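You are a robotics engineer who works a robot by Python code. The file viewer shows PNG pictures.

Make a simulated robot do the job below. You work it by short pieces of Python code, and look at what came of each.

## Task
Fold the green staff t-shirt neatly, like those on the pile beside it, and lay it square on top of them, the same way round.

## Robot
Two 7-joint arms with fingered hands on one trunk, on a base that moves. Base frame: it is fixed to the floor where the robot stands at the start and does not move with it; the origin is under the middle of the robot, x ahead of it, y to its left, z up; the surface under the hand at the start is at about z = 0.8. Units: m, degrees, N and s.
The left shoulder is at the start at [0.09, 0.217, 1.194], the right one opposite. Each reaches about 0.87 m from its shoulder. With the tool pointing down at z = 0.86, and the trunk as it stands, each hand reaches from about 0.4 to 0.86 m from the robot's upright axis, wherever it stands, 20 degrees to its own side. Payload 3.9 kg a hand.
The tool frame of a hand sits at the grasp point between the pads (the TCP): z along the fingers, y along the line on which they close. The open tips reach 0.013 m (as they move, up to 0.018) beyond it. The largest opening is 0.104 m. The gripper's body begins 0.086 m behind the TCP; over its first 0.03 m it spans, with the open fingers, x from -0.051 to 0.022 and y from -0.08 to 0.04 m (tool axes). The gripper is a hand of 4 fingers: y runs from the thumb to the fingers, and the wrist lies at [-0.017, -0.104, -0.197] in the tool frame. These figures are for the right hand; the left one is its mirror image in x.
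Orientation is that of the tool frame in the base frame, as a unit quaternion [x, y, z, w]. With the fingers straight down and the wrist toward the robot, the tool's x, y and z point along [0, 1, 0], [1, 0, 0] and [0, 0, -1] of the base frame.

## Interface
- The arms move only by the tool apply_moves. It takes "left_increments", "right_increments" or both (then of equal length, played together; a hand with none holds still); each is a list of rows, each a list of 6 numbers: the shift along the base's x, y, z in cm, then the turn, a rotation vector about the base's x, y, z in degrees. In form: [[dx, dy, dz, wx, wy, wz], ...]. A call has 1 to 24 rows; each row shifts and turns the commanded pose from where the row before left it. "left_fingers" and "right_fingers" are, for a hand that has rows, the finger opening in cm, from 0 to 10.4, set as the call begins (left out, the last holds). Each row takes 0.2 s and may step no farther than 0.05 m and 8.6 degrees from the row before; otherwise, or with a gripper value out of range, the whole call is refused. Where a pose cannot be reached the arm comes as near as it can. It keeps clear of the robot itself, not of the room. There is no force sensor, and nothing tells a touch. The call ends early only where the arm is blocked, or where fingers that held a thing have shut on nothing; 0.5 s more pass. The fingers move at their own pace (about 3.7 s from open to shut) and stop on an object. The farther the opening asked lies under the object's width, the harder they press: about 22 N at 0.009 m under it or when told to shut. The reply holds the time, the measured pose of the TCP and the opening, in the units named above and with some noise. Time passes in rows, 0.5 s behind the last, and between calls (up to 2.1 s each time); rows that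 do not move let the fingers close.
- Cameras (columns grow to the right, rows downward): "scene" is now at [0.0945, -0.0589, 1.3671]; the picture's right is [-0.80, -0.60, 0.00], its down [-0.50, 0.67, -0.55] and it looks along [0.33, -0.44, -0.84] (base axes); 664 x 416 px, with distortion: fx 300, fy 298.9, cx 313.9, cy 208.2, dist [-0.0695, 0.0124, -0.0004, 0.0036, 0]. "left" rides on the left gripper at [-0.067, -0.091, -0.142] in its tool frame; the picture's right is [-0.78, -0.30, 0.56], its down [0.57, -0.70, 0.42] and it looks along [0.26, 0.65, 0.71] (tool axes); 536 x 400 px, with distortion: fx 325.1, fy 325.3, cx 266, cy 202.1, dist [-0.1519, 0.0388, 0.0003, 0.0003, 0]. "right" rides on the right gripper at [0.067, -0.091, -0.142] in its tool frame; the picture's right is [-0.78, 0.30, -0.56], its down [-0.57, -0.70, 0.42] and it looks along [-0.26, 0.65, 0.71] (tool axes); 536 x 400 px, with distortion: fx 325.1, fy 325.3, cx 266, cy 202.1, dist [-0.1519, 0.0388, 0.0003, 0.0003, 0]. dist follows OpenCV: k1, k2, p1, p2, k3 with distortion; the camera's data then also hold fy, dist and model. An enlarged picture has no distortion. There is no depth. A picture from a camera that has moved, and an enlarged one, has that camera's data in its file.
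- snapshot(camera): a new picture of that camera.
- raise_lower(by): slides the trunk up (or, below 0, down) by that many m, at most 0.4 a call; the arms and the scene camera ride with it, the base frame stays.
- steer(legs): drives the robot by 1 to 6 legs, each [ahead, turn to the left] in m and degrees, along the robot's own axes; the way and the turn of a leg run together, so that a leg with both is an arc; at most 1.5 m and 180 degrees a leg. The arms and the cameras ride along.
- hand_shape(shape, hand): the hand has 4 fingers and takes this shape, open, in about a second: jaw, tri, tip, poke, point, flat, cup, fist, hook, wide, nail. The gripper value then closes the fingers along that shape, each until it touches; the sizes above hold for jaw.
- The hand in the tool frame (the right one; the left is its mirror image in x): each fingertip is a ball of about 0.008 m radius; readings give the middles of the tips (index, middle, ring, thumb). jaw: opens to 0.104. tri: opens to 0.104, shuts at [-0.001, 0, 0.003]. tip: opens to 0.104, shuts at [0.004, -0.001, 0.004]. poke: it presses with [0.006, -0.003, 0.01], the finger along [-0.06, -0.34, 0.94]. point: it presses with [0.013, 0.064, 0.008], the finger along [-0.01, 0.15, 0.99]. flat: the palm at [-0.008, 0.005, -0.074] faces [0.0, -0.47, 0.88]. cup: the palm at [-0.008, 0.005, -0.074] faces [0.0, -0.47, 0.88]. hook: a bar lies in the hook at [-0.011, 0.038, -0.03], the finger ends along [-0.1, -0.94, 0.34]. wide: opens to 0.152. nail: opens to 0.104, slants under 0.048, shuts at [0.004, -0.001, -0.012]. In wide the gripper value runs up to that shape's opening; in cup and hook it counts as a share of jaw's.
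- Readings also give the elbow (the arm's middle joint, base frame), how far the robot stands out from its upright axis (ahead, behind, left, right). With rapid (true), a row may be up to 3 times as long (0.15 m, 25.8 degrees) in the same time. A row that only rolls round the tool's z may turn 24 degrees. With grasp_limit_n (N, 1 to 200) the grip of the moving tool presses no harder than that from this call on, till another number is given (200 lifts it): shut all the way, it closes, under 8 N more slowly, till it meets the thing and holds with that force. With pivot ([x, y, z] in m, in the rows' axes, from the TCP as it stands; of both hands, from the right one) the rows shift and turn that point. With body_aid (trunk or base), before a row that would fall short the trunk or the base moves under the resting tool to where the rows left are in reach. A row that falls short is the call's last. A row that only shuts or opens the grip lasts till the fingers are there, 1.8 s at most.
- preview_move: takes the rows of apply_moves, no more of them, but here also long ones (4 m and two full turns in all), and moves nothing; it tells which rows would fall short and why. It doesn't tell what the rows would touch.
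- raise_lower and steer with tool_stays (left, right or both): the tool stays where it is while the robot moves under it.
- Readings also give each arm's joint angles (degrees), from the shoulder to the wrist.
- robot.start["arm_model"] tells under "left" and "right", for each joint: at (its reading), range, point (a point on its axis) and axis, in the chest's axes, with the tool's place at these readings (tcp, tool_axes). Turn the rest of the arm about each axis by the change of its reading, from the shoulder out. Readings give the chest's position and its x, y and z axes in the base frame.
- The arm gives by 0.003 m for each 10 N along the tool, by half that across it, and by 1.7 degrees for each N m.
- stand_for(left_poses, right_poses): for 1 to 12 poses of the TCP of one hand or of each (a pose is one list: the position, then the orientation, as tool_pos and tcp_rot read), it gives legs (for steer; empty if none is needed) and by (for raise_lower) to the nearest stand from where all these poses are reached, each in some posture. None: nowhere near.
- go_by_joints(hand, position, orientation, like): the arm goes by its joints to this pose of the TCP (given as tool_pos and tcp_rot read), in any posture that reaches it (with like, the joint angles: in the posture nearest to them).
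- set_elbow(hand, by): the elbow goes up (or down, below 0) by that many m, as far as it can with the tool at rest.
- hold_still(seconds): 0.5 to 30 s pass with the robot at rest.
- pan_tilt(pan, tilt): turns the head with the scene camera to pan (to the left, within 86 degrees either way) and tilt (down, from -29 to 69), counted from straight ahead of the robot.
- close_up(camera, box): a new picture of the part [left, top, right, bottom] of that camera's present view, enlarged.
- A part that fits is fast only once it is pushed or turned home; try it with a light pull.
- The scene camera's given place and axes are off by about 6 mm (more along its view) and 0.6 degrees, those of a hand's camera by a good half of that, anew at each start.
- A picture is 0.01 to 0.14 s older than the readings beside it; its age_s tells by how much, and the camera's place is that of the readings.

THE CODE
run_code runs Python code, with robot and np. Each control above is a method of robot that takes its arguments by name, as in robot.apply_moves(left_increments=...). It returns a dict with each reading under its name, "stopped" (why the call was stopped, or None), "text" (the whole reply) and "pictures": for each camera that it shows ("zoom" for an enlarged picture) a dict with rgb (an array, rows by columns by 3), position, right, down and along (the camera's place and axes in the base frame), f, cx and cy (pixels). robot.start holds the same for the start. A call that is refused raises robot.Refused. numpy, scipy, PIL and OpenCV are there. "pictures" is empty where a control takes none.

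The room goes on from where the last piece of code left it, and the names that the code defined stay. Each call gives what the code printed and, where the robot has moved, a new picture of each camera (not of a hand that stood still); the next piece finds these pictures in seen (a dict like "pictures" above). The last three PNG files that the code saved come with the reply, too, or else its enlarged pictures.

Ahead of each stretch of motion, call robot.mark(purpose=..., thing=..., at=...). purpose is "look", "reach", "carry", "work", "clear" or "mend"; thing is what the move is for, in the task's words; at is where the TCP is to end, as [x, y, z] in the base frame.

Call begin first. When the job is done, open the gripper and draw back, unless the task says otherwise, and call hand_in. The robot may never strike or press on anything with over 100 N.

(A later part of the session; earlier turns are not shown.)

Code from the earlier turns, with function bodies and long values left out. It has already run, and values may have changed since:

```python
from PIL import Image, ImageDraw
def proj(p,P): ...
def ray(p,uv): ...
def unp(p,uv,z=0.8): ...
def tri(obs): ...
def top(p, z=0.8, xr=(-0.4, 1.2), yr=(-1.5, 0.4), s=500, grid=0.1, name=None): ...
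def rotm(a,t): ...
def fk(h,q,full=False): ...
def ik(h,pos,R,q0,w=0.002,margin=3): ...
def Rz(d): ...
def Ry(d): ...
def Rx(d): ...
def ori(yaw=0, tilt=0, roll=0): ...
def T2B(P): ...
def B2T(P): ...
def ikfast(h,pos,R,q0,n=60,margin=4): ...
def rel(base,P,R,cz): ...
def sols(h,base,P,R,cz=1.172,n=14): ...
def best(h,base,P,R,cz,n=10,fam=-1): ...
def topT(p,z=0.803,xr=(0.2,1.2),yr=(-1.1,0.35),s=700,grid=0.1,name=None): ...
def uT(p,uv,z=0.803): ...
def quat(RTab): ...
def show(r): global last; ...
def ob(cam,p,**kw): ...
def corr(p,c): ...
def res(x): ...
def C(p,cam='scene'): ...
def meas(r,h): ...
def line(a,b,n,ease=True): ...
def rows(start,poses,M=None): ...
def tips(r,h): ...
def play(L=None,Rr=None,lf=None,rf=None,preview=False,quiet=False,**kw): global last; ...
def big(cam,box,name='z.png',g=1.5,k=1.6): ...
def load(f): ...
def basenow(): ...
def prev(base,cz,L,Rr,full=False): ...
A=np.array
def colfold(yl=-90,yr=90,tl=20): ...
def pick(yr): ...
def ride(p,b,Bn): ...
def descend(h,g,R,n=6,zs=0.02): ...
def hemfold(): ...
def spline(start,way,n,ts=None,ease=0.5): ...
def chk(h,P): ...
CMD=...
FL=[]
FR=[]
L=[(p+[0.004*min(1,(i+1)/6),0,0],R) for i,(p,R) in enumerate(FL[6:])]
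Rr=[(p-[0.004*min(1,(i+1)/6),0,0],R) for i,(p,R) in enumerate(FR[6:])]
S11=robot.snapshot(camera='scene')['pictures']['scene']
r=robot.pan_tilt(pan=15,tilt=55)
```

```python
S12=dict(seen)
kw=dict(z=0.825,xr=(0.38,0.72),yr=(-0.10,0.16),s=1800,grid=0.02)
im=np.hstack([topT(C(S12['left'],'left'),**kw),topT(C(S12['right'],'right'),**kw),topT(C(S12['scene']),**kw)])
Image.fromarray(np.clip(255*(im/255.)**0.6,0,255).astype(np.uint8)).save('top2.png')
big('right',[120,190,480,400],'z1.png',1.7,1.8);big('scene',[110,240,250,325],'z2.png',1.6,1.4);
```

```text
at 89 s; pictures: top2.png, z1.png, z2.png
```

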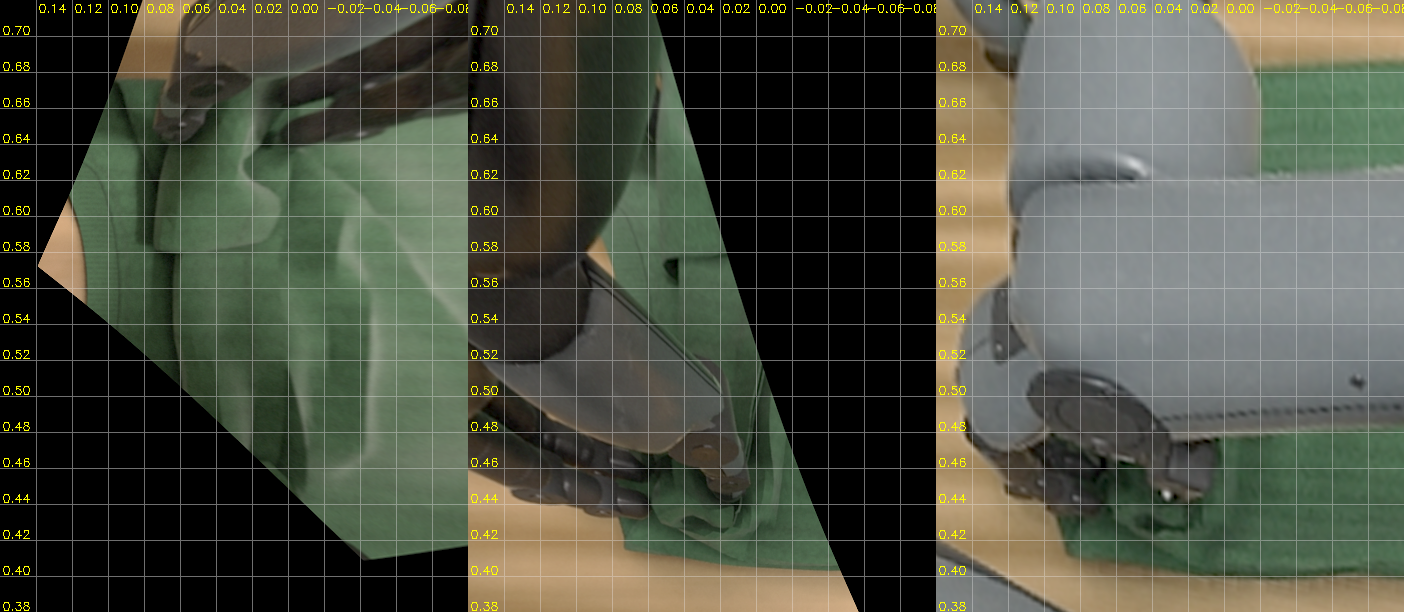

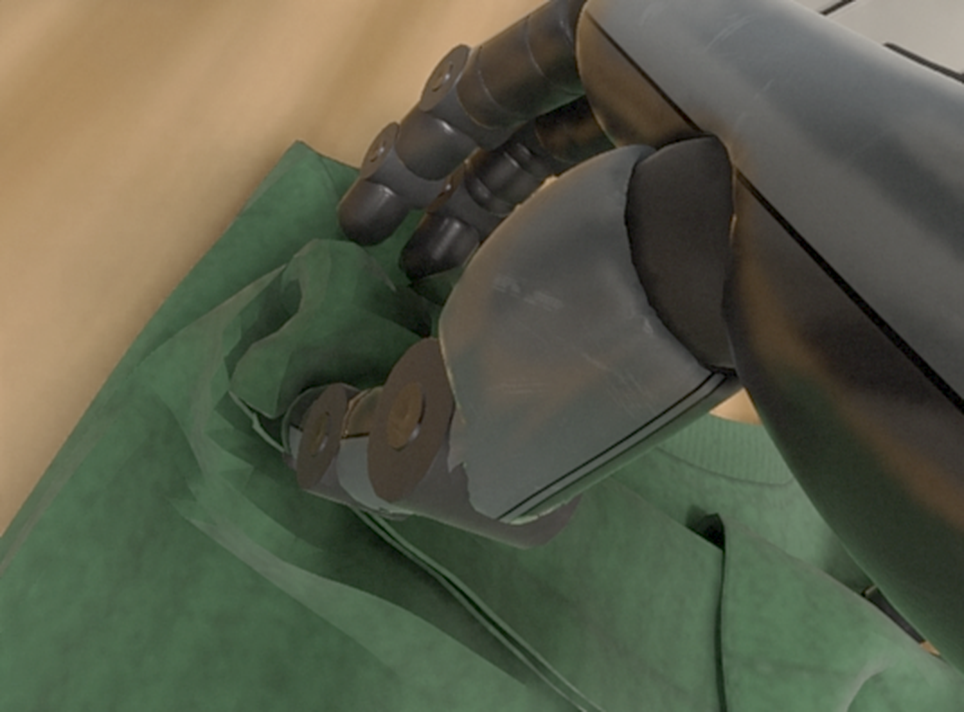

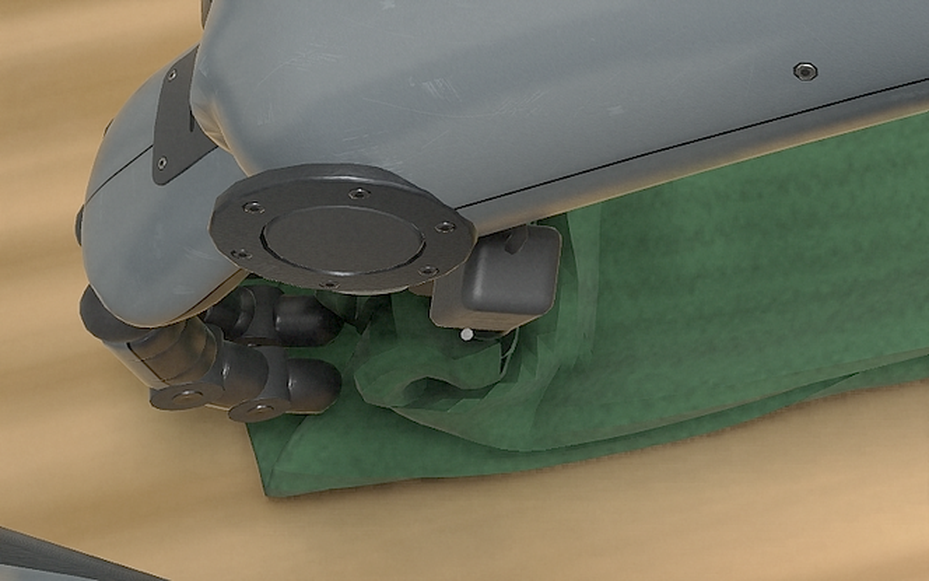

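```python
L=line(CMD['left'],(A([0.632,0.022,0.842]),ori(-90,2)),2,False);L+=line(L[-1],(A([0.628,0.022,0.829]),ori(-90,-8)),2,False)
Rr=line(CMD['right'],(A([0.45,0.022,0.842]),ori(90,3)),2,False);Rr+=line(Rr[-1],(A([0.45,0.02,0.829]),ori(90,10)),2,False)
L+=line(L[-1],(A([0.632,0.155,0.828]),ori(-90,-12)),11,False);Rr+=line(Rr[-1],(A([0.447,0.15,0.83]),ori(90,22)),11,False)
r=play(L,Rr,preview=True)
SL,SR=L,Rr
if 'every row' in r['text']:
    robot.mark(purpose='work',thing='green staff t-shirt: smooth the hem out',at=T2B(L[-1][0]).tolist())
    r=play(L[:10],Rr[:10])
```

```text
right hand would fall short: row 15 (row 15: the arm would meet the robot's body; short by 0.012 m and 1.0 degrees; the last pose is in reach with the trunk moved by -0.25 m; with body_aid the robot looks for a place from which the rows are in reach)
left fingertips at the last pose, as now bent (base frame): [[0.625, -0.121, 0.818], [0.644, -0.128, 0.819], [0.663, -0.137, 0.822], [0.653, -0.078, 0.83]]
right fingertips at the last pose, as now bent (base frame): [[0.472, -0.008, 0.836], [0.49, -0.016, 0.836], [0.509, -0.025, 0.84], [0.461, -0.056, 0.818]]
at 89 s; pictures: scene
```

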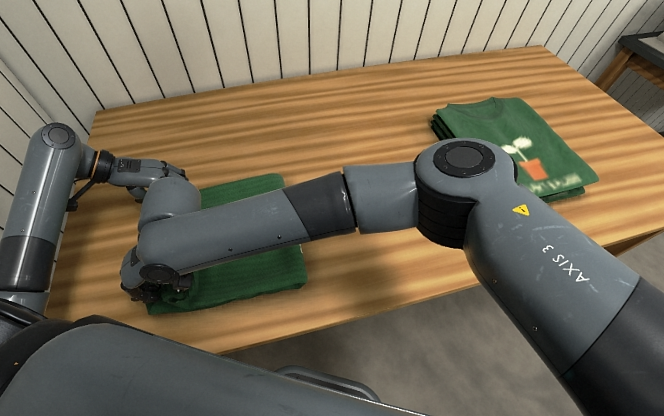

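```python
robot.mark(purpose='work',thing='green staff t-shirt: smooth the hem out',at=T2B(SL[-2][0]).tolist())
r=play(SL[:10],SR[:10])
big('right',[120,190,480,400],'z1.png',1.7,1.6);big('scene',[110,240,250,325],'z2.png',1.6,1.2);
```

```text
t 91.5 stopped None
left [0.63   0.095  0.8291] yaw,tilt,roll [-89.8 -10.    0.2] w 0.0342 q [-18.2, 47.9, 22.6, 115.0, 77.3, -91.6, -58.4] elb [0.31 0.25 0.99]
right [0.4487 0.091  0.8303] yaw,tilt,roll [90.2 16.3 -0. ] w 0.0354 q [72.9, -7.0, -89.0, 86.1, 83.7, -28.6, -19.3] elb [ 0.33 -0.38  1.07]
base [ 0.086 -0.134] -28.2 chest [ 0.085 -0.132  1.172] out [0.44, 0.24, 0.57, 0.3] head [15.0, 55.1]
   left err mm [-0.2  0.4  0.6] w 0.0342 tips [[25.2, 4.2], [24.3, 4.1], [23.9, -0.6], [-26.9, 1.9]] low z [0.8126 0.8129 0.8177 0.8239]
   right err mm [0.3 0.1 0.8] w 0.0354 tips [[25.7, 4.1], [26.4, 3.9], [25.5, 0.1], [-25.5, 1.7]] low z [0.8256 0.826  0.8294 0.8135]
at 92 s; pictures: scene, right, left, z1.png, z2.png
```

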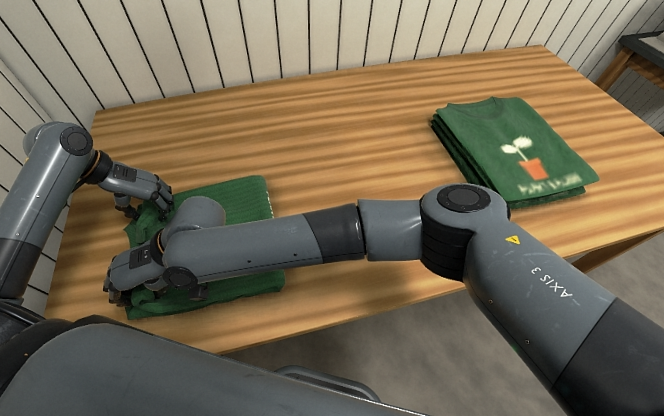

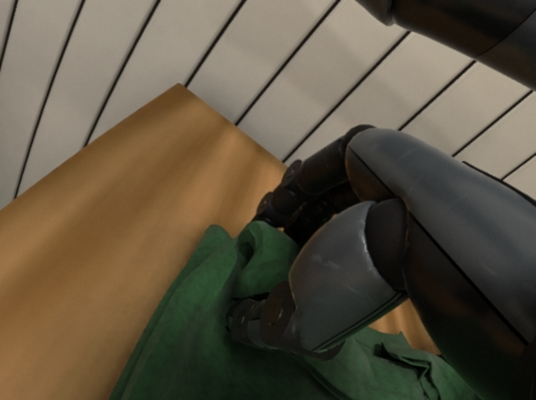

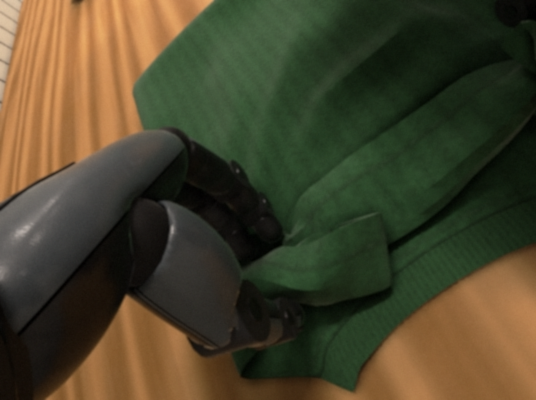

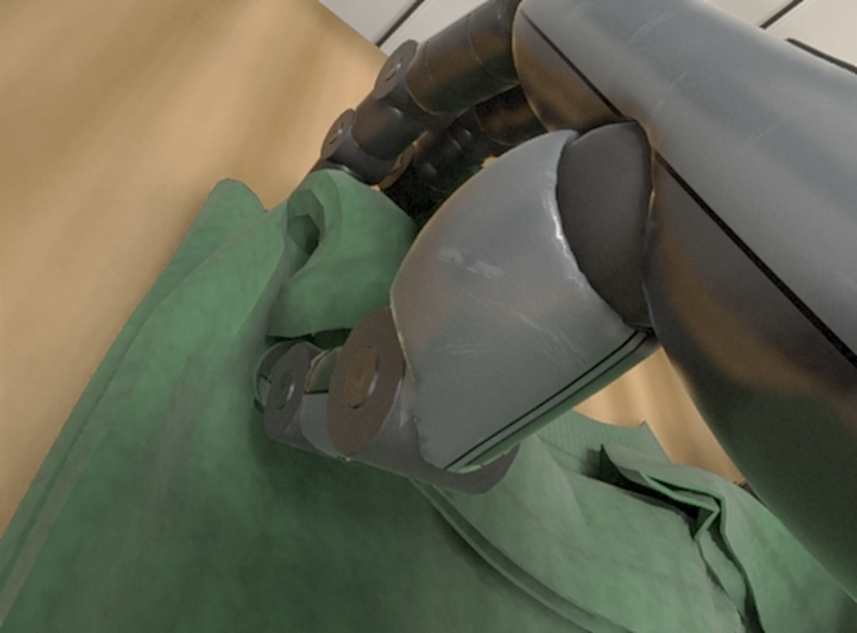

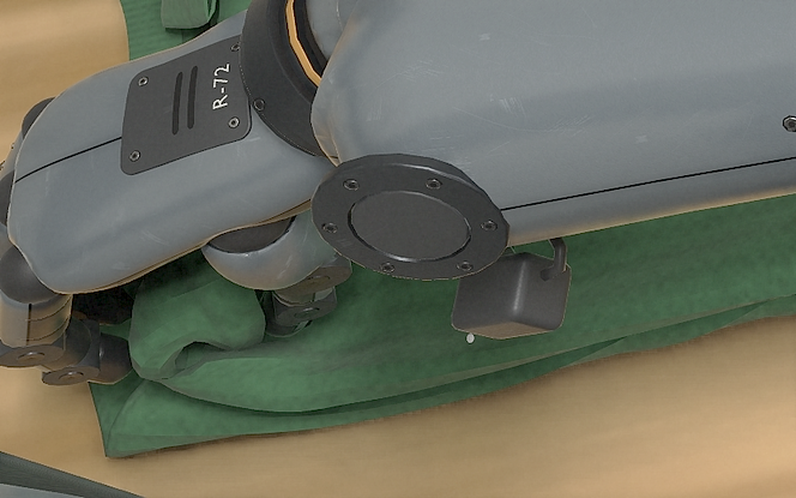

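```python
robot.mark(purpose='clear',thing='green staff t-shirt: hands off the hem',at=T2B([0.63,0.095,0.90]).tolist())
L=line(CMD['left'],(A([0.63,0.097,0.85]),ori(-90,-8)),3,False);L+=line(L[-1],(A([0.635,0.085,0.90]),ori(-90,-3)),3,False)
Rr=line(CMD['right'],(A([0.448,0.094,0.85]),ori(90,14)),3,False);Rr+=line(Rr[-1],(A([0.448,0.08,0.90]),ori(88,10)),3,False)
r=play(L,Rr,6.0,6.0)
```

```text
t 93.8 stopped None
left [0.635  0.0854 0.9003] yaw,tilt,roll [-89.8  -3.   -0. ] w 0.0608 q [-15.5, 49.2, 31.6, 116.5, 88.1, -97.7, -54.8] elb [0.32 0.25 1.  ]
right [0.4477 0.0806 0.9002] yaw,tilt,roll [88.   9.8  0.2] w 0.059 q [91.6, -2.8, -87.7, 94.3, 86.5, -29.1, -2.5] elb [ 0.35 -0.38  1.16]
base [ 0.086 -0.134] -28.2 chest [ 0.086 -0.132  1.173] out [0.45, 0.24, 0.59, 0.3] head [15.0, 55.1]
   left err mm [0.  0.4 0.3] w 0.0608 tips [[37.1, 4.0], [38.2, 3.8], [38.6, -0.5], [-39.9, 2.7]] low z [0.8863 0.8865 0.8907 0.8917]
   right err mm [-0.3  0.6  0.2] w 0.059 tips [[37.3, 3.9], [38.4, 3.4], [38.2, 0.1], [-38.1, 2.9]] low z [0.8948 0.8954 0.8985 0.8828]
at 94 s; pictures: scene, right, left
```

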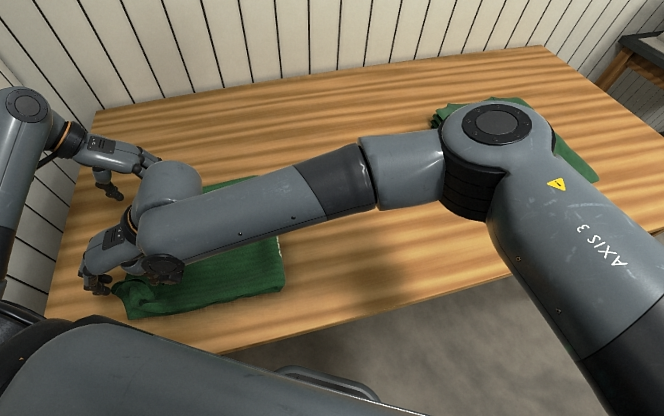

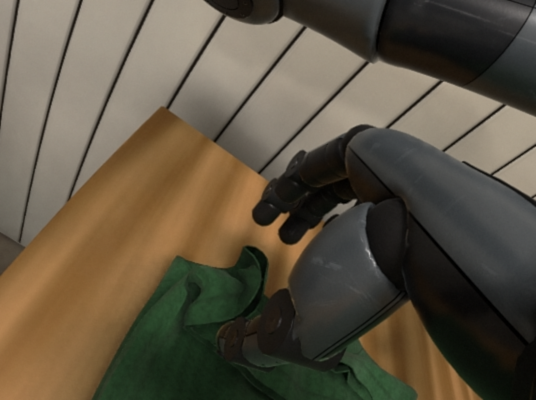

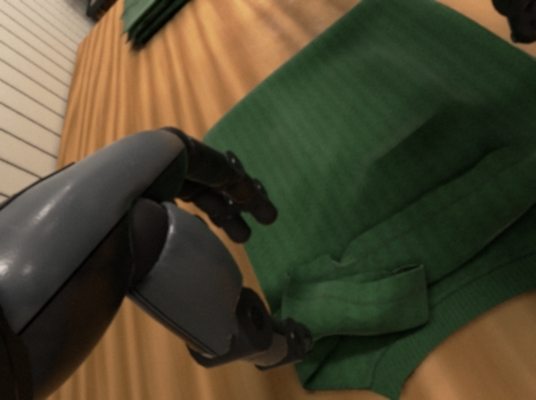

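```python
S13=dict(seen)
kw=dict(z=0.812,xr=(0.36,0.74),yr=(-0.24,0.22),s=1100,grid=0.05)
im=np.hstack([topT(C(S13['left'],'left'),**kw),topT(C(S13['right'],'right'),**kw),topT(C(S13['scene']),**kw)])
Image.fromarray(np.clip(255*(im/255.)**0.7,0,255).astype(np.uint8)).save('top2.png')
b,cz=basenow()
def pick(yr,Y=-0.155):
    L=[(A([0.655,-0.03,0.92]),ori(-90)),(A([0.655,Y,0.88]),ori(-90)),(A([0.655,Y,0.815]),ori(-90)),(A([0.66,Y-0.03,0.98]),ori(-90,10)),(A([0.66,Y-0.12,1.2]),ori(-80,30))]
    Rr=[(A([0.45,-0.2,0.93]),ori(10)),(A([0.44,Y,0.88]),ori(yr)),(A([0.44,Y,0.815]),ori(yr)),(A([0.445,Y-0.03,0.98]),ori(yr,10)),(A([0.45,Y-0.16,1.2]),ori(yr+10,30))]
    return L,Rr
for base in [(b[0],b[1],-28.2),(b[0],b[1],-38),(b[0],b[1],-45),(0.0,-0.086,-40),(0.0,-0.086,-50),(-0.05,-0.06,-45)]:
    for yr in [-70,-90]:
        print(np.round(base,2),yr,prev(base,cz,*pick(yr))[:250])
```

```text
[  0.09  -0.13 -28.2 ] -70 every row is in reach
[  0.09  -0.13 -28.2 ] -90 right hand would fall short: row 2, 3, 4, 5 (row 2: joint 6, 7 at its end (1 is at the shoulder); short by 0.009 m and 13.0 degrees; another posture of the arm reaches the last pose; with body_aid the robot looks for a place from which the rows are i
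[  0.09  -0.13 -38.  ] -70 right hand would fall short: row 2, 3, 4, 5 (row 2: the arm would meet the robot's body; short by 0.023 m and 27.0 degrees; another posture of the arm reaches the last pose; with body_aid the robot looks for a place from which the rows are in reach)
[  0.09  -0.13 -38.  ] -90 right hand would fall short: row 2, 3, 4, 5 (row 2: the arm would meet the robot's body; short by 0.032 m and 47.0 degrees; another posture of the arm reaches the last pose; with body_aid the robot looks for a place from which the rows are in reach)
[  0.09  -0.13 -45.  ] -70 right hand would fall short: row 2, 3, 4, 5 (row 2: the arm would meet the robot's body; short by 0.036 m and 43.0 degrees; another posture of the arm reaches the last pose; with body_aid the robot looks for a place from which the rows are in reach)
[  0.09  -0.13 -45.  ] -90 right hand would fall short: row 2, 3, 4, 5 (row 2: the arm would meet the robot's body; short by 0.045 m and 66.0 degrees; another posture of the arm reaches the last pose; with body_aid the robot looks for a place from which the rows are in reach)
[  0.    -0.09 -40.  ] -70 every row is in reach
[  0.    -0.09 -40.  ] -90 right hand would fall short: row 2, 3, 4, 5 (row 2: the arm would meet the robot's body; short by 0.006 m and 8.0 degrees; another posture of the arm reaches the last pose; with body_aid the robot looks for a place from which the rows are in reach)
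[  0.    -0.09 -50.  ] -70 right hand would fall short: row 2, 3, 4, 5 (row 2: the arm would meet the robot's body; short by 0.014 m and 16.0 degrees; another posture of the arm reaches the last pose; with body_aid the robot looks for a place from which the rows are in reach)
[  0.    -0.09 -50.  ] -90 right hand would fall short: row 2, 3, 4, 5 (row 2: the arm would meet the robot's body; short by 0.024 m and 35.0 degrees; no clear posture reaches the last pose from here; it does with the base -0.1 m ahead and 0.0 to the left and the trunk moved b
[ -0.05  -0.06 -45.  ] -70 right hand would fall short: row 2, 3, 4 (row 2: the arm would meet the robot's body; short by 0.01 m and 12.0 degrees; another posture of the arm reaches the last pose; with body_aid the robot looks for a place from which the rows are in reach)
[ -0.05  -0.06 -45.  ] -90 right hand would fall short: row 2, 3, 4, 5 (row 2: the arm would meet the robot's body; short by 0.019 m and 28.0 degrees; the last pose is in reach with the trunk moved by 0.1 m; with body_aid the robot looks for a place from which the rows are in
at 94 s; pictures: scene, top2.png
```

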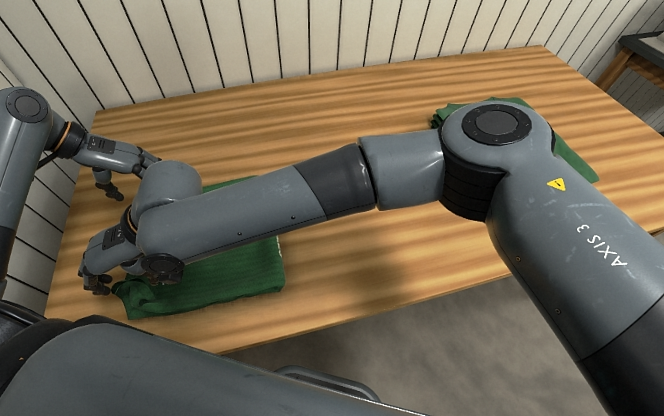

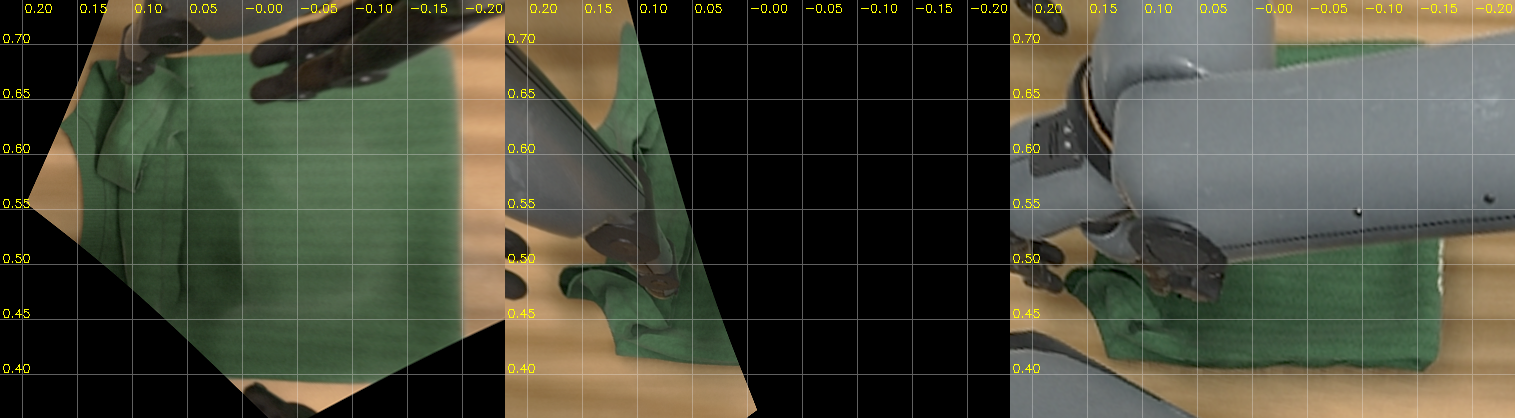

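```python
for yr in [-78,-74,-70]:
    L=spline(CMD['left'],[(A([0.65,-0.05,0.91]),ori(-90,-3)),(A([0.655,-0.15,0.875]),ori(-90,-4))],24)
    Rr=spline(CMD['right'],[(A([0.44,-0.10,0.92]),ori(35,5)),(A([0.44,-0.17,0.91]),ori(-20,0)),(A([0.44,-0.15,0.875]),ori(yr,-4))],24,ease=0.3)
    print(yr,chk('left',L),chk('right',Rr))
    r=play(L,Rr,preview=True)
```

```text
-78 (np.float64(1.2), np.float64(0.1)) (np.float64(2.0), np.float64(8.9))
every row is in reach
left fingertips at the last pose, as now bent (base frame): [[0.522, -0.422, 0.868], [0.542, -0.43, 0.868], [0.562, -0.439, 0.872], [0.561, -0.355, 0.875]]
right fingertips at the last pose, as now bent (base frame): [[0.351, -0.346, 0.868], [0.33, -0.343, 0.868], [0.308, -0.339, 0.872], [0.355, -0.271, 0.875]]
-74 (np.float64(1.2), np.float64(0.1)) (np.float64(1.9), np.float64(8.6))
every row is in reach
left fingertips at the last pose, as now bent (base frame): [[0.522, -0.422, 0.868], [0.542, -0.43, 0.868], [0.562, -0.439, 0.872], [0.561, -0.355, 0.875]]
right fingertips at the last pose, as now bent (base frame): [[0.353, -0.346, 0.868], [0.332, -0.344, 0.868], [0.31, -0.342, 0.872], [0.352, -0.27, 0.875]]
-70 (np.float64(1.2), np.float64(0.1)) (np.float64(1.9), np.float64(8.3))
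every row is in reach
left fingertips at the last pose, as now bent (base frame): [[0.522, -0.422, 0.868], [0.542, -0.43, 0.868], [0.562, -0.439, 0.872], [0.561, -0.355, 0.875]]
right fingertips at the last pose, as now bent (base frame): [[0.356, -0.345, 0.868], [0.335, -0.345, 0.868], [0.313, -0.344, 0.872], [0.35, -0.27, 0.875]]
at 94 s; pictures: scene
```

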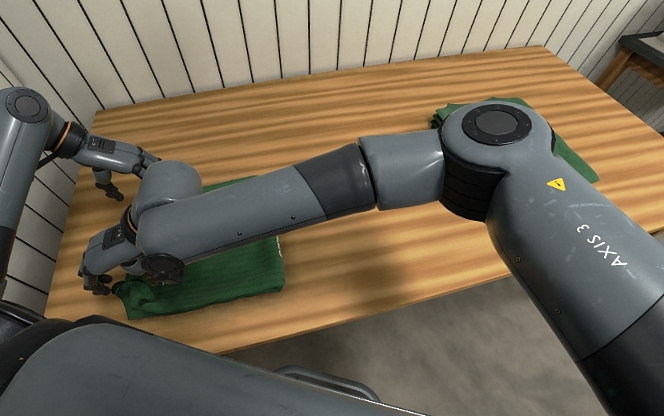

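```python
L=spline(CMD['left'],[(A([0.65,-0.05,0.91]),ori(-90,-3)),(A([0.657,-0.15,0.875]),ori(-90,-4))],24)
Rr=spline(CMD['right'],[(A([0.44,-0.10,0.92]),ori(35,5)),(A([0.44,-0.17,0.91]),ori(-20,0)),(A([0.445,-0.152,0.875]),ori(-77,-4))],24,ease=0.2)
print(chk('right',Rr))
robot.mark(purpose='reach',thing='green staff t-shirt, both corners of its folded end',at=T2B(L[-1][0]).tolist())
r=play(L,Rr,5.0,5.0)
```

```text
(np.float64(2.0), np.float64(8.7))
Traceback (most recent call last):
  File "code65", line 6, in <module>
    r=play(L,Rr,5.0,5.0)
  File "code16", line 26, in play
    r=robot.apply_moves(**a,**kw)
Refused: row 18 steps farther than a row can; nothing moved
at 94 s; pictures: scene
```

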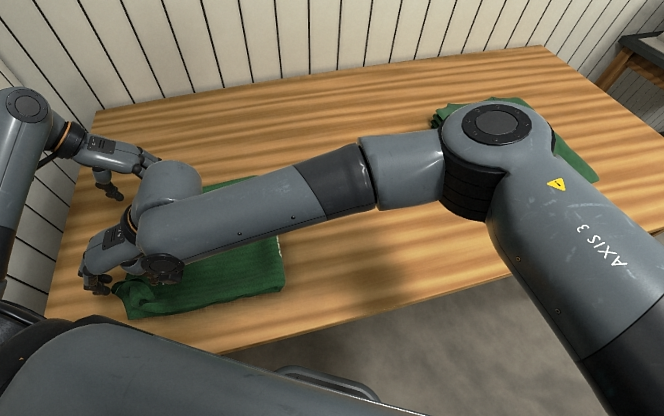

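```python
Rr=spline(CMD['right'],[(A([0.44,-0.10,0.92]),ori(35,5)),(A([0.44,-0.17,0.91]),ori(-20,0)),(A([0.445,-0.152,0.875]),ori(-77,-4))],24,ts=[0,0.34,0.66,1],ease=0.25)
print(chk('right',Rr))
r=play(L,Rr,preview=True)
if 'every row' in r['text']: r=play(L,Rr,5.0,5.0)
```

```text
(np.float64(2.4), np.float64(8.1))
every row is in reach
left fingertips at the last pose, as now bent (base frame): [[0.524, -0.423, 0.868], [0.544, -0.431, 0.868], [0.564, -0.44, 0.872], [0.563, -0.356, 0.875]]
right fingertips at the last pose, as now bent (base frame): [[0.355, -0.35, 0.869], [0.335, -0.347, 0.869], [0.313, -0.344, 0.873], [0.358, -0.275, 0.875]]
t 99.4 stopped None
left [ 0.6572 -0.1487  0.8749] yaw,tilt,roll [-89.9  -4.1  -0.1] w 0.0502 q [11.6, 45.7, -6.5, 115.3, 69.6, -85.0, -31.0] elb [0.42 0.17 0.98]
right [ 0.4455 -0.151   0.8747] yaw,tilt,roll [-77.   -3.7   0.1] w 0.0498 q [84.2, 1.0, -87.7, 106.6, 71.2, -113.7, 170.7] elb [ 0.34 -0.41  1.13]
base [ 0.086 -0.134] -28.2 chest [ 0.086 -0.131  1.173] out [0.58, 0.24, 0.5, 0.3] head [15.0, 55.1]
   left err mm [ 0.2  1.3 -0.1] w 0.0502 tips [[33.0, 3.5], [33.8, 3.7], [33.5, -0.2], [-34.7, 3.5]] low z [0.8611 0.8608 0.8647 0.8659]
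   right err mm [ 0.5  1.  -0.3] w 0.0498 tips [[32.5, 3.4], [32.3, 4.1], [33.6, -0.4], [-34.2, 3.9]] low z [0.8612 0.8605 0.8649 0.865 ]
at 99 s; pictures: scene, right, left
```

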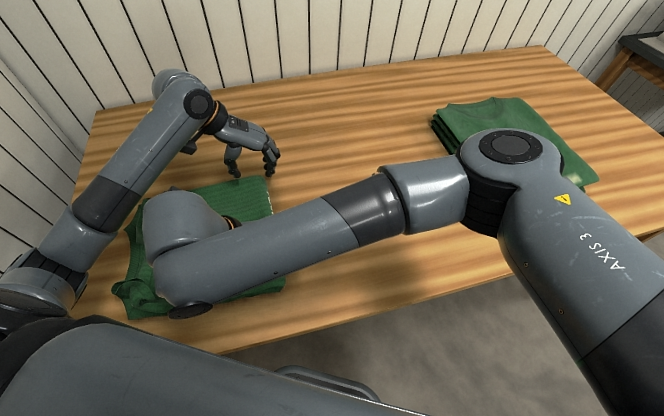

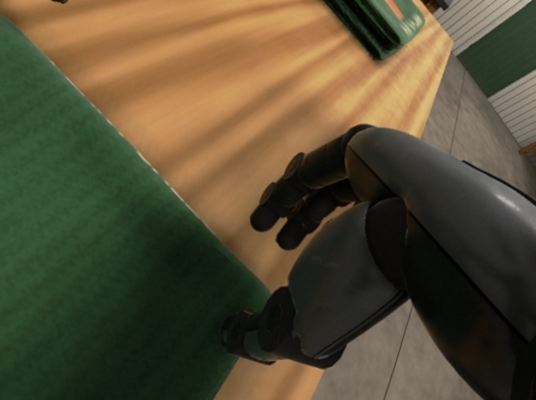

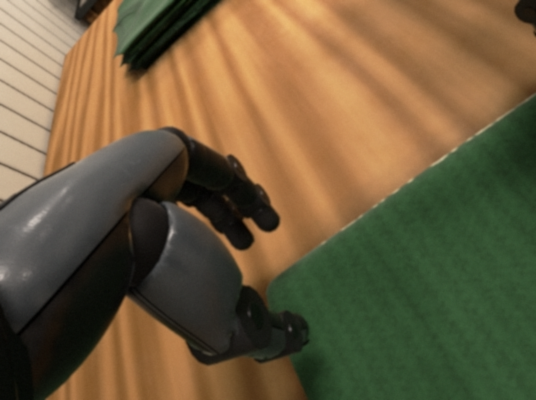

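```python
S14=dict(seen)
zz=big('scene',[225,165,300,235],'z1.png',1.4,1.6)
out=[]
for z in [0.81,0.825]:
    kw=dict(z=z,xr=(0.38,0.73),yr=(-0.23,-0.09),s=1600,grid=0.02)
    out+=[topT(C(S14['left'],'left'),**kw),topT(C(S14['right'],'right'),**kw),topT(C(S14['scene']),**kw)]
Image.fromarray(np.clip(255*(np.hstack(out)/255.)**0.7,0,255).astype(np.uint8)).save('top2.png')
for k,c in [('left','left'),('right','right'),('scene','scene')]: print(k,B2T(S14[k]['position']).round(3))
big('scene',[235,270,300,310],'z2.png',1.6,1.2);
```

```text
left [ 0.59  -0.068  1.024]
right [ 0.493 -0.056  1.022]
scene [ 0.203 -0.172  1.369]
at 99 s; pictures: z1.png, top2.png, z2.png
```

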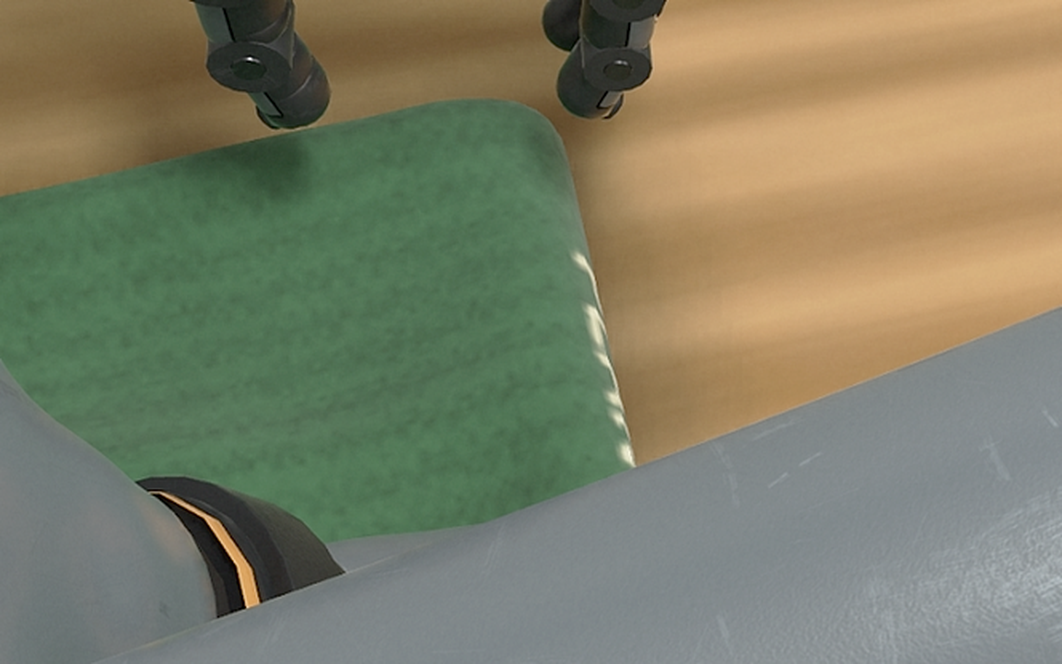

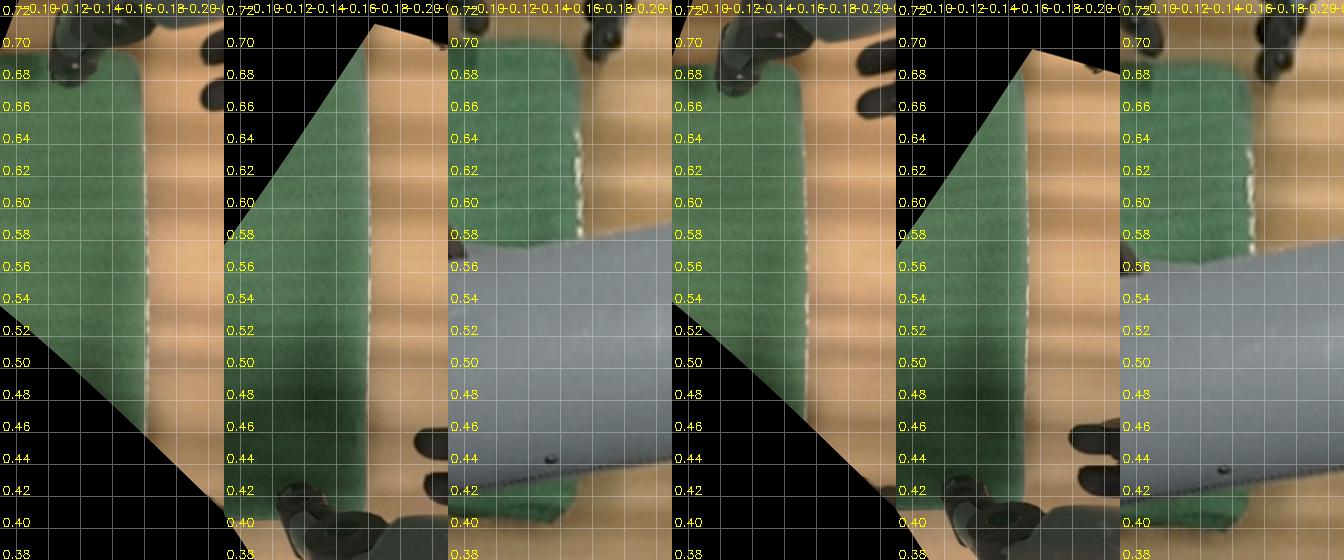

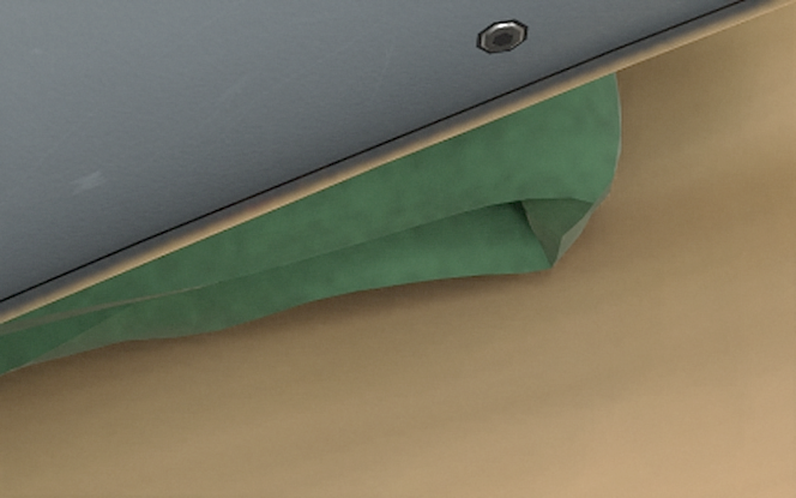

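```python
gL=A([0.655,-0.157,0.8185]);gR=A([0.445,-0.157,0.819])
L=descend('left',gL,ori(-90,-8),6);Rr=descend('right',gR,ori(-77,-8),6)
r=play(L,Rr,preview=True)
if 'every row' in r['text']:
    r=play(L,Rr)
    big('right',[150,170,370,370],'z1.png',1.4,1.2);big('scene',[205,165,300,235],'z2.png',1.4,1.2);
```

```text
every row is in reach
left fingertips at the last pose, as now bent (base frame): [[0.522, -0.424, 0.81], [0.541, -0.432, 0.81], [0.56, -0.441, 0.814], [0.557, -0.367, 0.821]]
right fingertips at the last pose, as now bent (base frame): [[0.354, -0.35, 0.811], [0.334, -0.347, 0.811], [0.313, -0.344, 0.815], [0.356, -0.283, 0.821]]
t 101.1 stopped None
left [ 0.6556 -0.1559  0.819 ] yaw,tilt,roll [-90.   -8.1  -0.1] w 0.0502 q [11.9, 43.8, -13.9, 110.7, 63.2, -81.3, -32.0] elb [0.42 0.16 0.97]
right [ 0.4452 -0.1564  0.8201] yaw,tilt,roll [-76.9  -8.1   0. ] w 0.0498 q [83.3, 2.6, -94.8, 105.4, 69.1, -102.4, 170.4] elb [ 0.34 -0.42  1.13]
base [ 0.086 -0.134] -28.2 chest [ 0.086 -0.132  1.172] out [0.58, 0.24, 0.5, 0.3] head [15.0, 55.1]
   left err mm [0.6 1.1 0.5] w 0.0502 tips [[33.0, 3.5], [33.8, 3.7], [33.5, -0.2], [-34.7, 3.5]] low z [0.8029 0.8026 0.8065 0.8124]
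   right err mm [0.2 0.6 1.1] w 0.0498 tips [[32.5, 3.4], [32.3, 4.1], [33.6, -0.4], [-34.2, 3.9]] low z [0.8042 0.8035 0.8078 0.813 ]
at 101 s; pictures: scene, right, left, z1.png, z2.png
```

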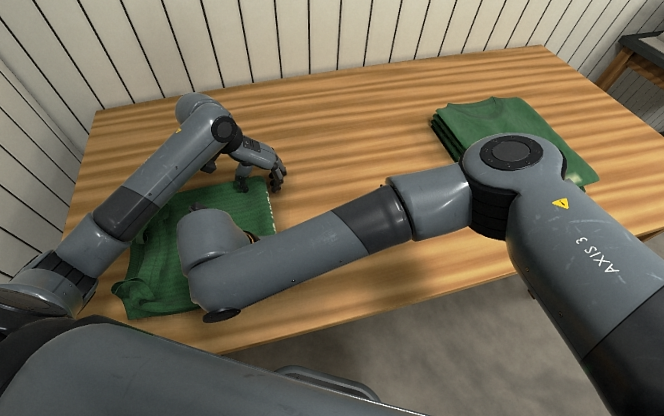

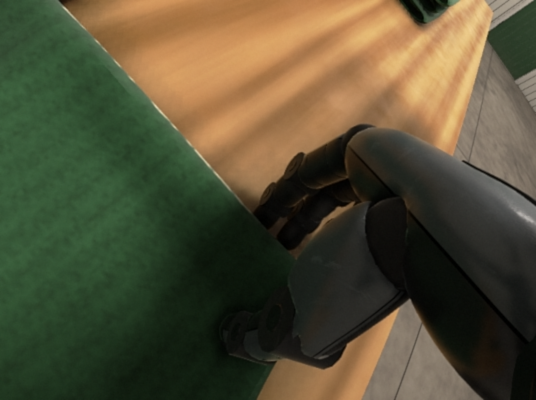

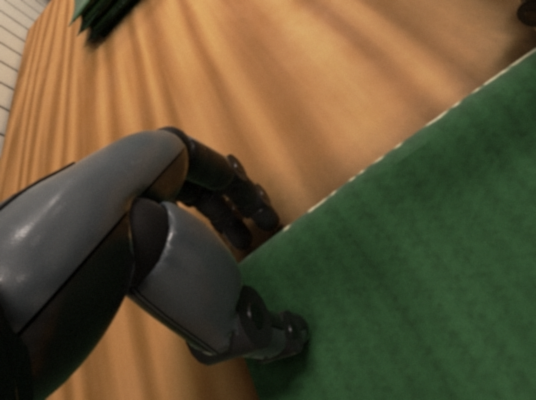

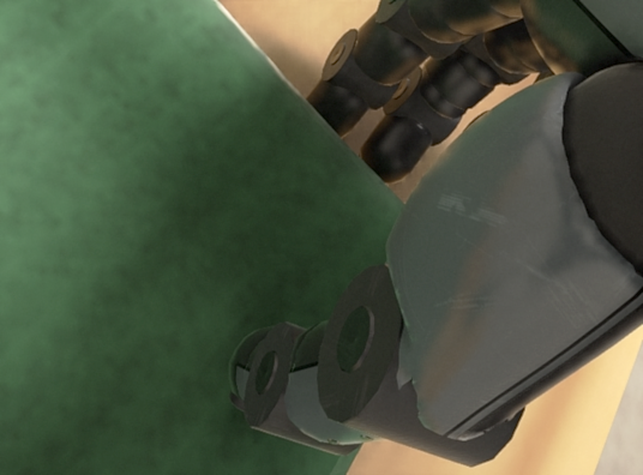

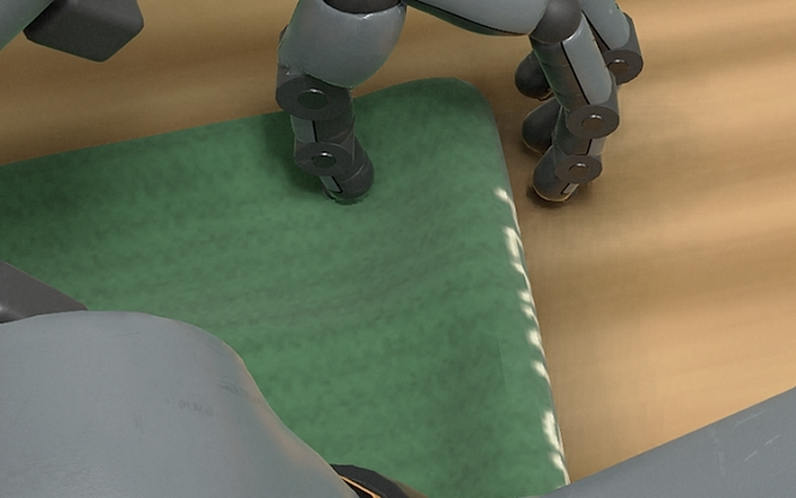

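```python
robot.mark(purpose='work',thing='green staff t-shirt: grip the folded end',at=T2B([0.655,-0.149,0.8175]).tolist())
L=[(A([0.655,-0.157+min(0.008,0.001*(i+1)),0.8175]),ori(-90,-8)) for i in range(10)]
Rr=[(A([0.445,-0.157+min(0.008,0.001*(i+1)),0.8175]),ori(-77,-8)) for i in range(10)]
r=play(L,Rr,0,0,grasp_limit_n=15)
big('right',[150,170,370,370],'z1.png',1.4,1.2);big('scene',[205,165,300,235],'z2.png',1.4,1.2);
```

```text
t 103.7 stopped None
left [ 0.655  -0.1488  0.8185] yaw,tilt,roll [-90.  -8.   0.] w 0.0 q [10.9, 44.4, -13.1, 111.1, 63.8, -81.3, -32.6] elb [0.42 0.16 0.97]
right [ 0.4453 -0.1487  0.8187] yaw,tilt,roll [-77.   -8.2   0.1] w 0.0 q [83.1, 1.1, -94.7, 104.0, 69.2, -102.5, 170.5] elb [ 0.34 -0.41  1.12]
base [ 0.086 -0.134] -28.2 chest [ 0.085 -0.132  1.172] out [0.57, 0.24, 0.5, 0.3] head [15.0, 55.1]
   left err mm [0.  0.2 1. ] w 0.0 tips [[2.6, 4.0], [3.0, 4.1], [0.9, 0.0], [-17.8, 3.7]] low z [0.8062 0.806  0.8104 0.8093]
   right err mm [0.3 0.3 1.2] w 0.0 tips [[5.4, 5.1], [5.2, 4.3], [2.1, 0.5], [-16.0, 3.4]] low z [0.8049 0.8057 0.8099 0.8096]
at 104 s; pictures: scene, right, left, z1.png, z2.png
```

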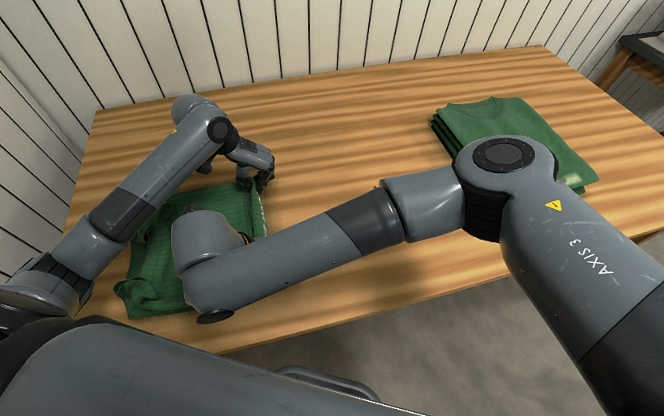

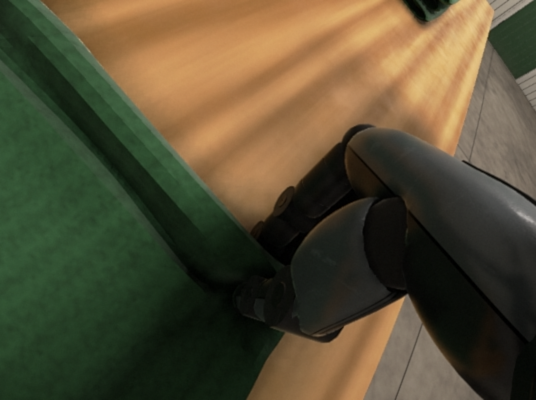

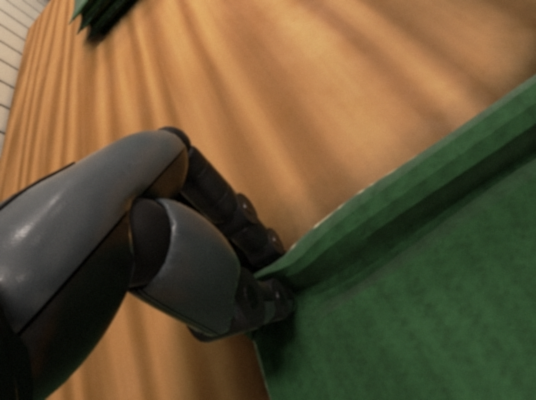

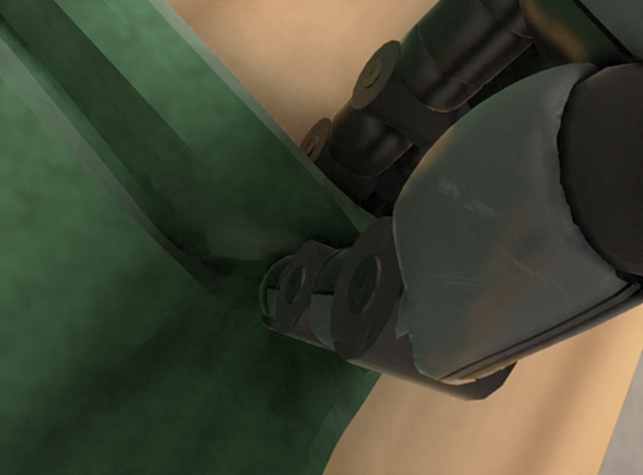

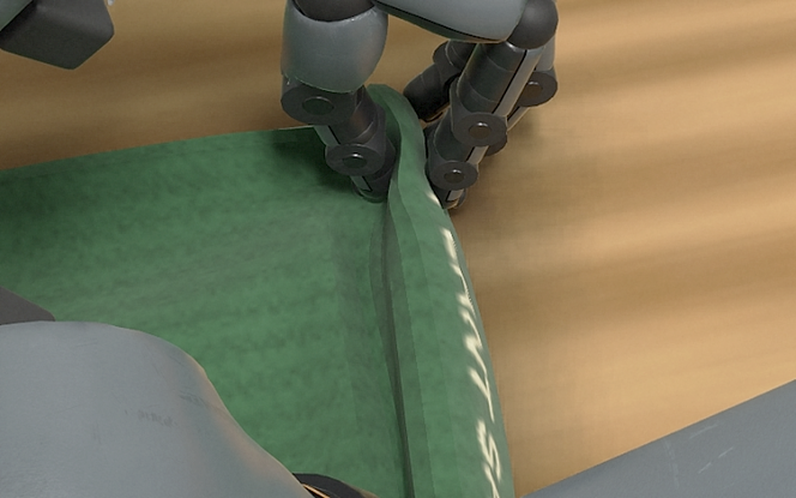

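```python
L=line(CMD['left'],(A([0.656,-0.165,0.90]),ori(-89,3)),6);Rr=line(CMD['right'],(A([0.444,-0.167,0.90]),ori(-75,3)),6)
r=play(L,Rr,preview=True)
robot.mark(purpose='carry',thing='folded green staff t-shirt: lift it',at=T2B([0.656,-0.165,1.10]).tolist())
if 'every row' in r['text']:
    r=play(L,Rr)
    big('scene',[110,140,330,330],'z2.png',1.4,1.8);
```

```text
every row is in reach
left fingertips at the last pose, as now bent (base frame): [[0.533, -0.408, 0.896], [0.55, -0.414, 0.895], [0.568, -0.419, 0.899], [0.548, -0.392, 0.896]]
right fingertips at the last pose, as now bent (base frame): [[0.351, -0.333, 0.896], [0.333, -0.33, 0.897], [0.315, -0.324, 0.899], [0.347, -0.311, 0.896]]
t 107.9 stopped None
left [ 0.6563 -0.1643  0.9007] yaw,tilt,roll [-89.1   2.7  -0.1] w 0.0 q [10.9, 43.7, -2.5, 117.1, 72.4, -83.3, -30.7] elb [0.42 0.16 0.97]
right [ 0.445  -0.1669  0.9007] yaw,tilt,roll [-75.    3.1   0.1] w 0.0 q [95.7, 1.5, -89.8, 108.6, 79.5, -112.7, 172.3] elb [ 0.35 -0.4   1.19]
base [ 0.086 -0.134] -28.2 chest [ 0.086 -0.132  1.173] out [0.58, 0.24, 0.5, 0.3] head [15.0, 55.1]
   left err mm [0.3 0.7 0.7] w 0.0 tips [[4.3, 3.8], [5.0, 5.3], [1.5, 1.0], [-15.6, 3.1]] low z [0.8891 0.8876 0.8917 0.8889]
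   right err mm [1.  0.1 0.7] w 0.0 tips [[5.4, 5.1], [5.2, 4.3], [2.1, 0.5], [-15.3, 4.9]] low z [0.8879 0.8887 0.8923 0.887 ]
at 108 s; pictures: scene, right, left, z2.png
```

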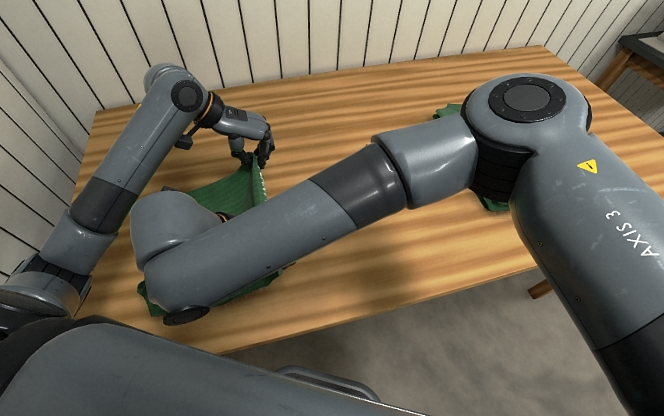

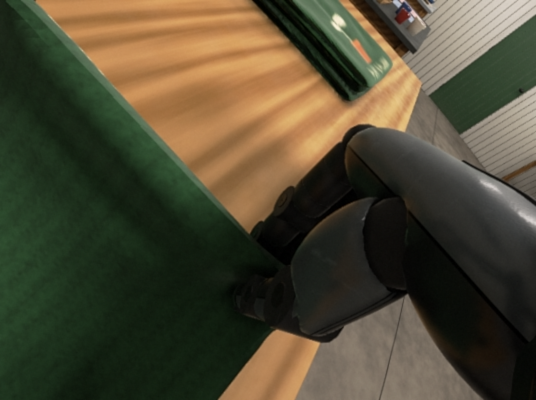

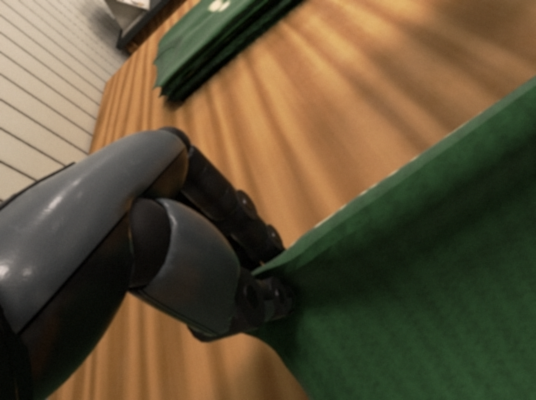

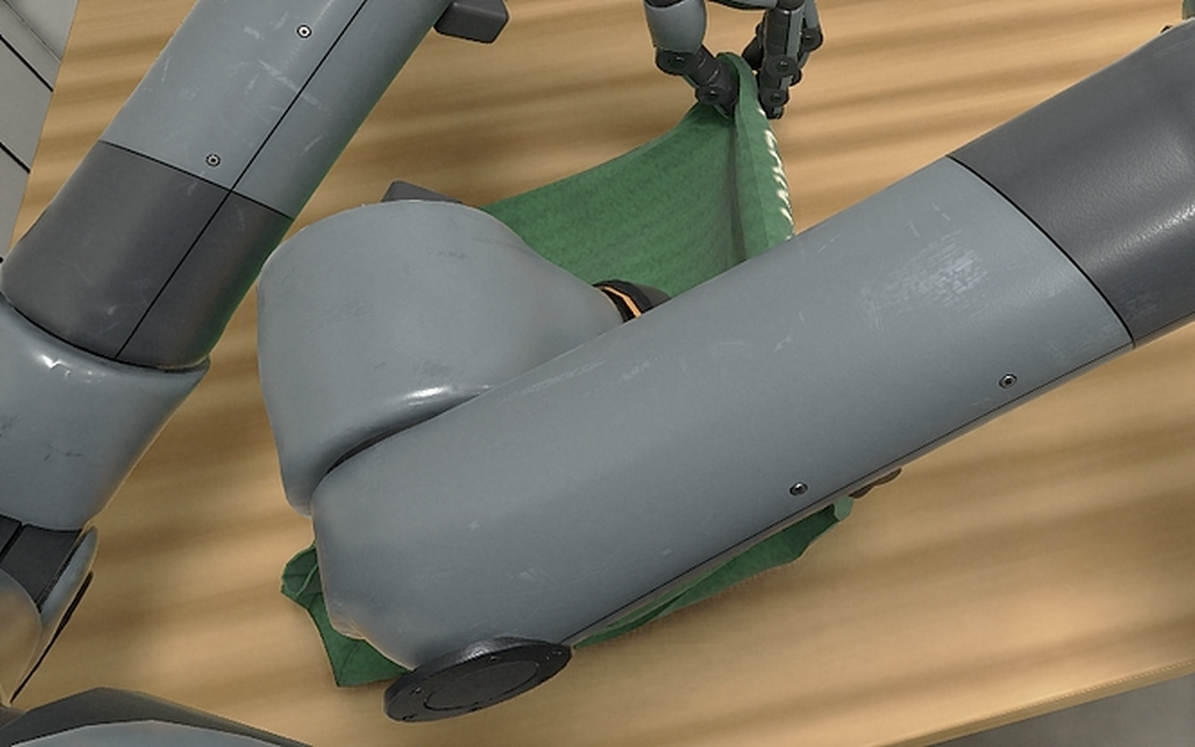

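```python
r=robot.raise_lower(by=0.22);show(r)
CMD={h:meas(r,h) for h in ['left','right']}
print([r[h+'_fingertips'] for h in ['left','right']])
```

```text
t 113.3 stopped None
left [ 0.6571 -0.1646  1.1191] yaw,tilt,roll [-89.1   2.7  -0.1] w 0.0 q [11.0, 43.8, -2.7, 117.0, 72.4, -83.2, -30.7] elb [0.42 0.17 1.19]
right [ 0.4455 -0.1667  1.1192] yaw,tilt,roll [-75.1   3.1  -0. ] w 0.0 q [95.7, 1.4, -89.9, 108.4, 79.6, -112.6, 172.4] elb [ 0.35 -0.4   1.41]
base [ 0.086 -0.134] -28.2 chest [ 0.086 -0.132  1.392] out [0.58, 0.24, 0.5, 0.3] head [15.0, 55.1]
[[[-0.0075, 0.0043, 0.0038], [0.0111, 0.005, 0.0053], [0.0303, 0.0015, 0.001], [0.0009, -0.0156, 0.0031]], [[0.0075, 0.0054, 0.0051], [-0.0108, 0.0052, 0.0043], [-0.0299, 0.0021, 0.0005], [-0.0008, -0.0153, 0.0049]]]
at 113 s; pictures: scene, right, left
```

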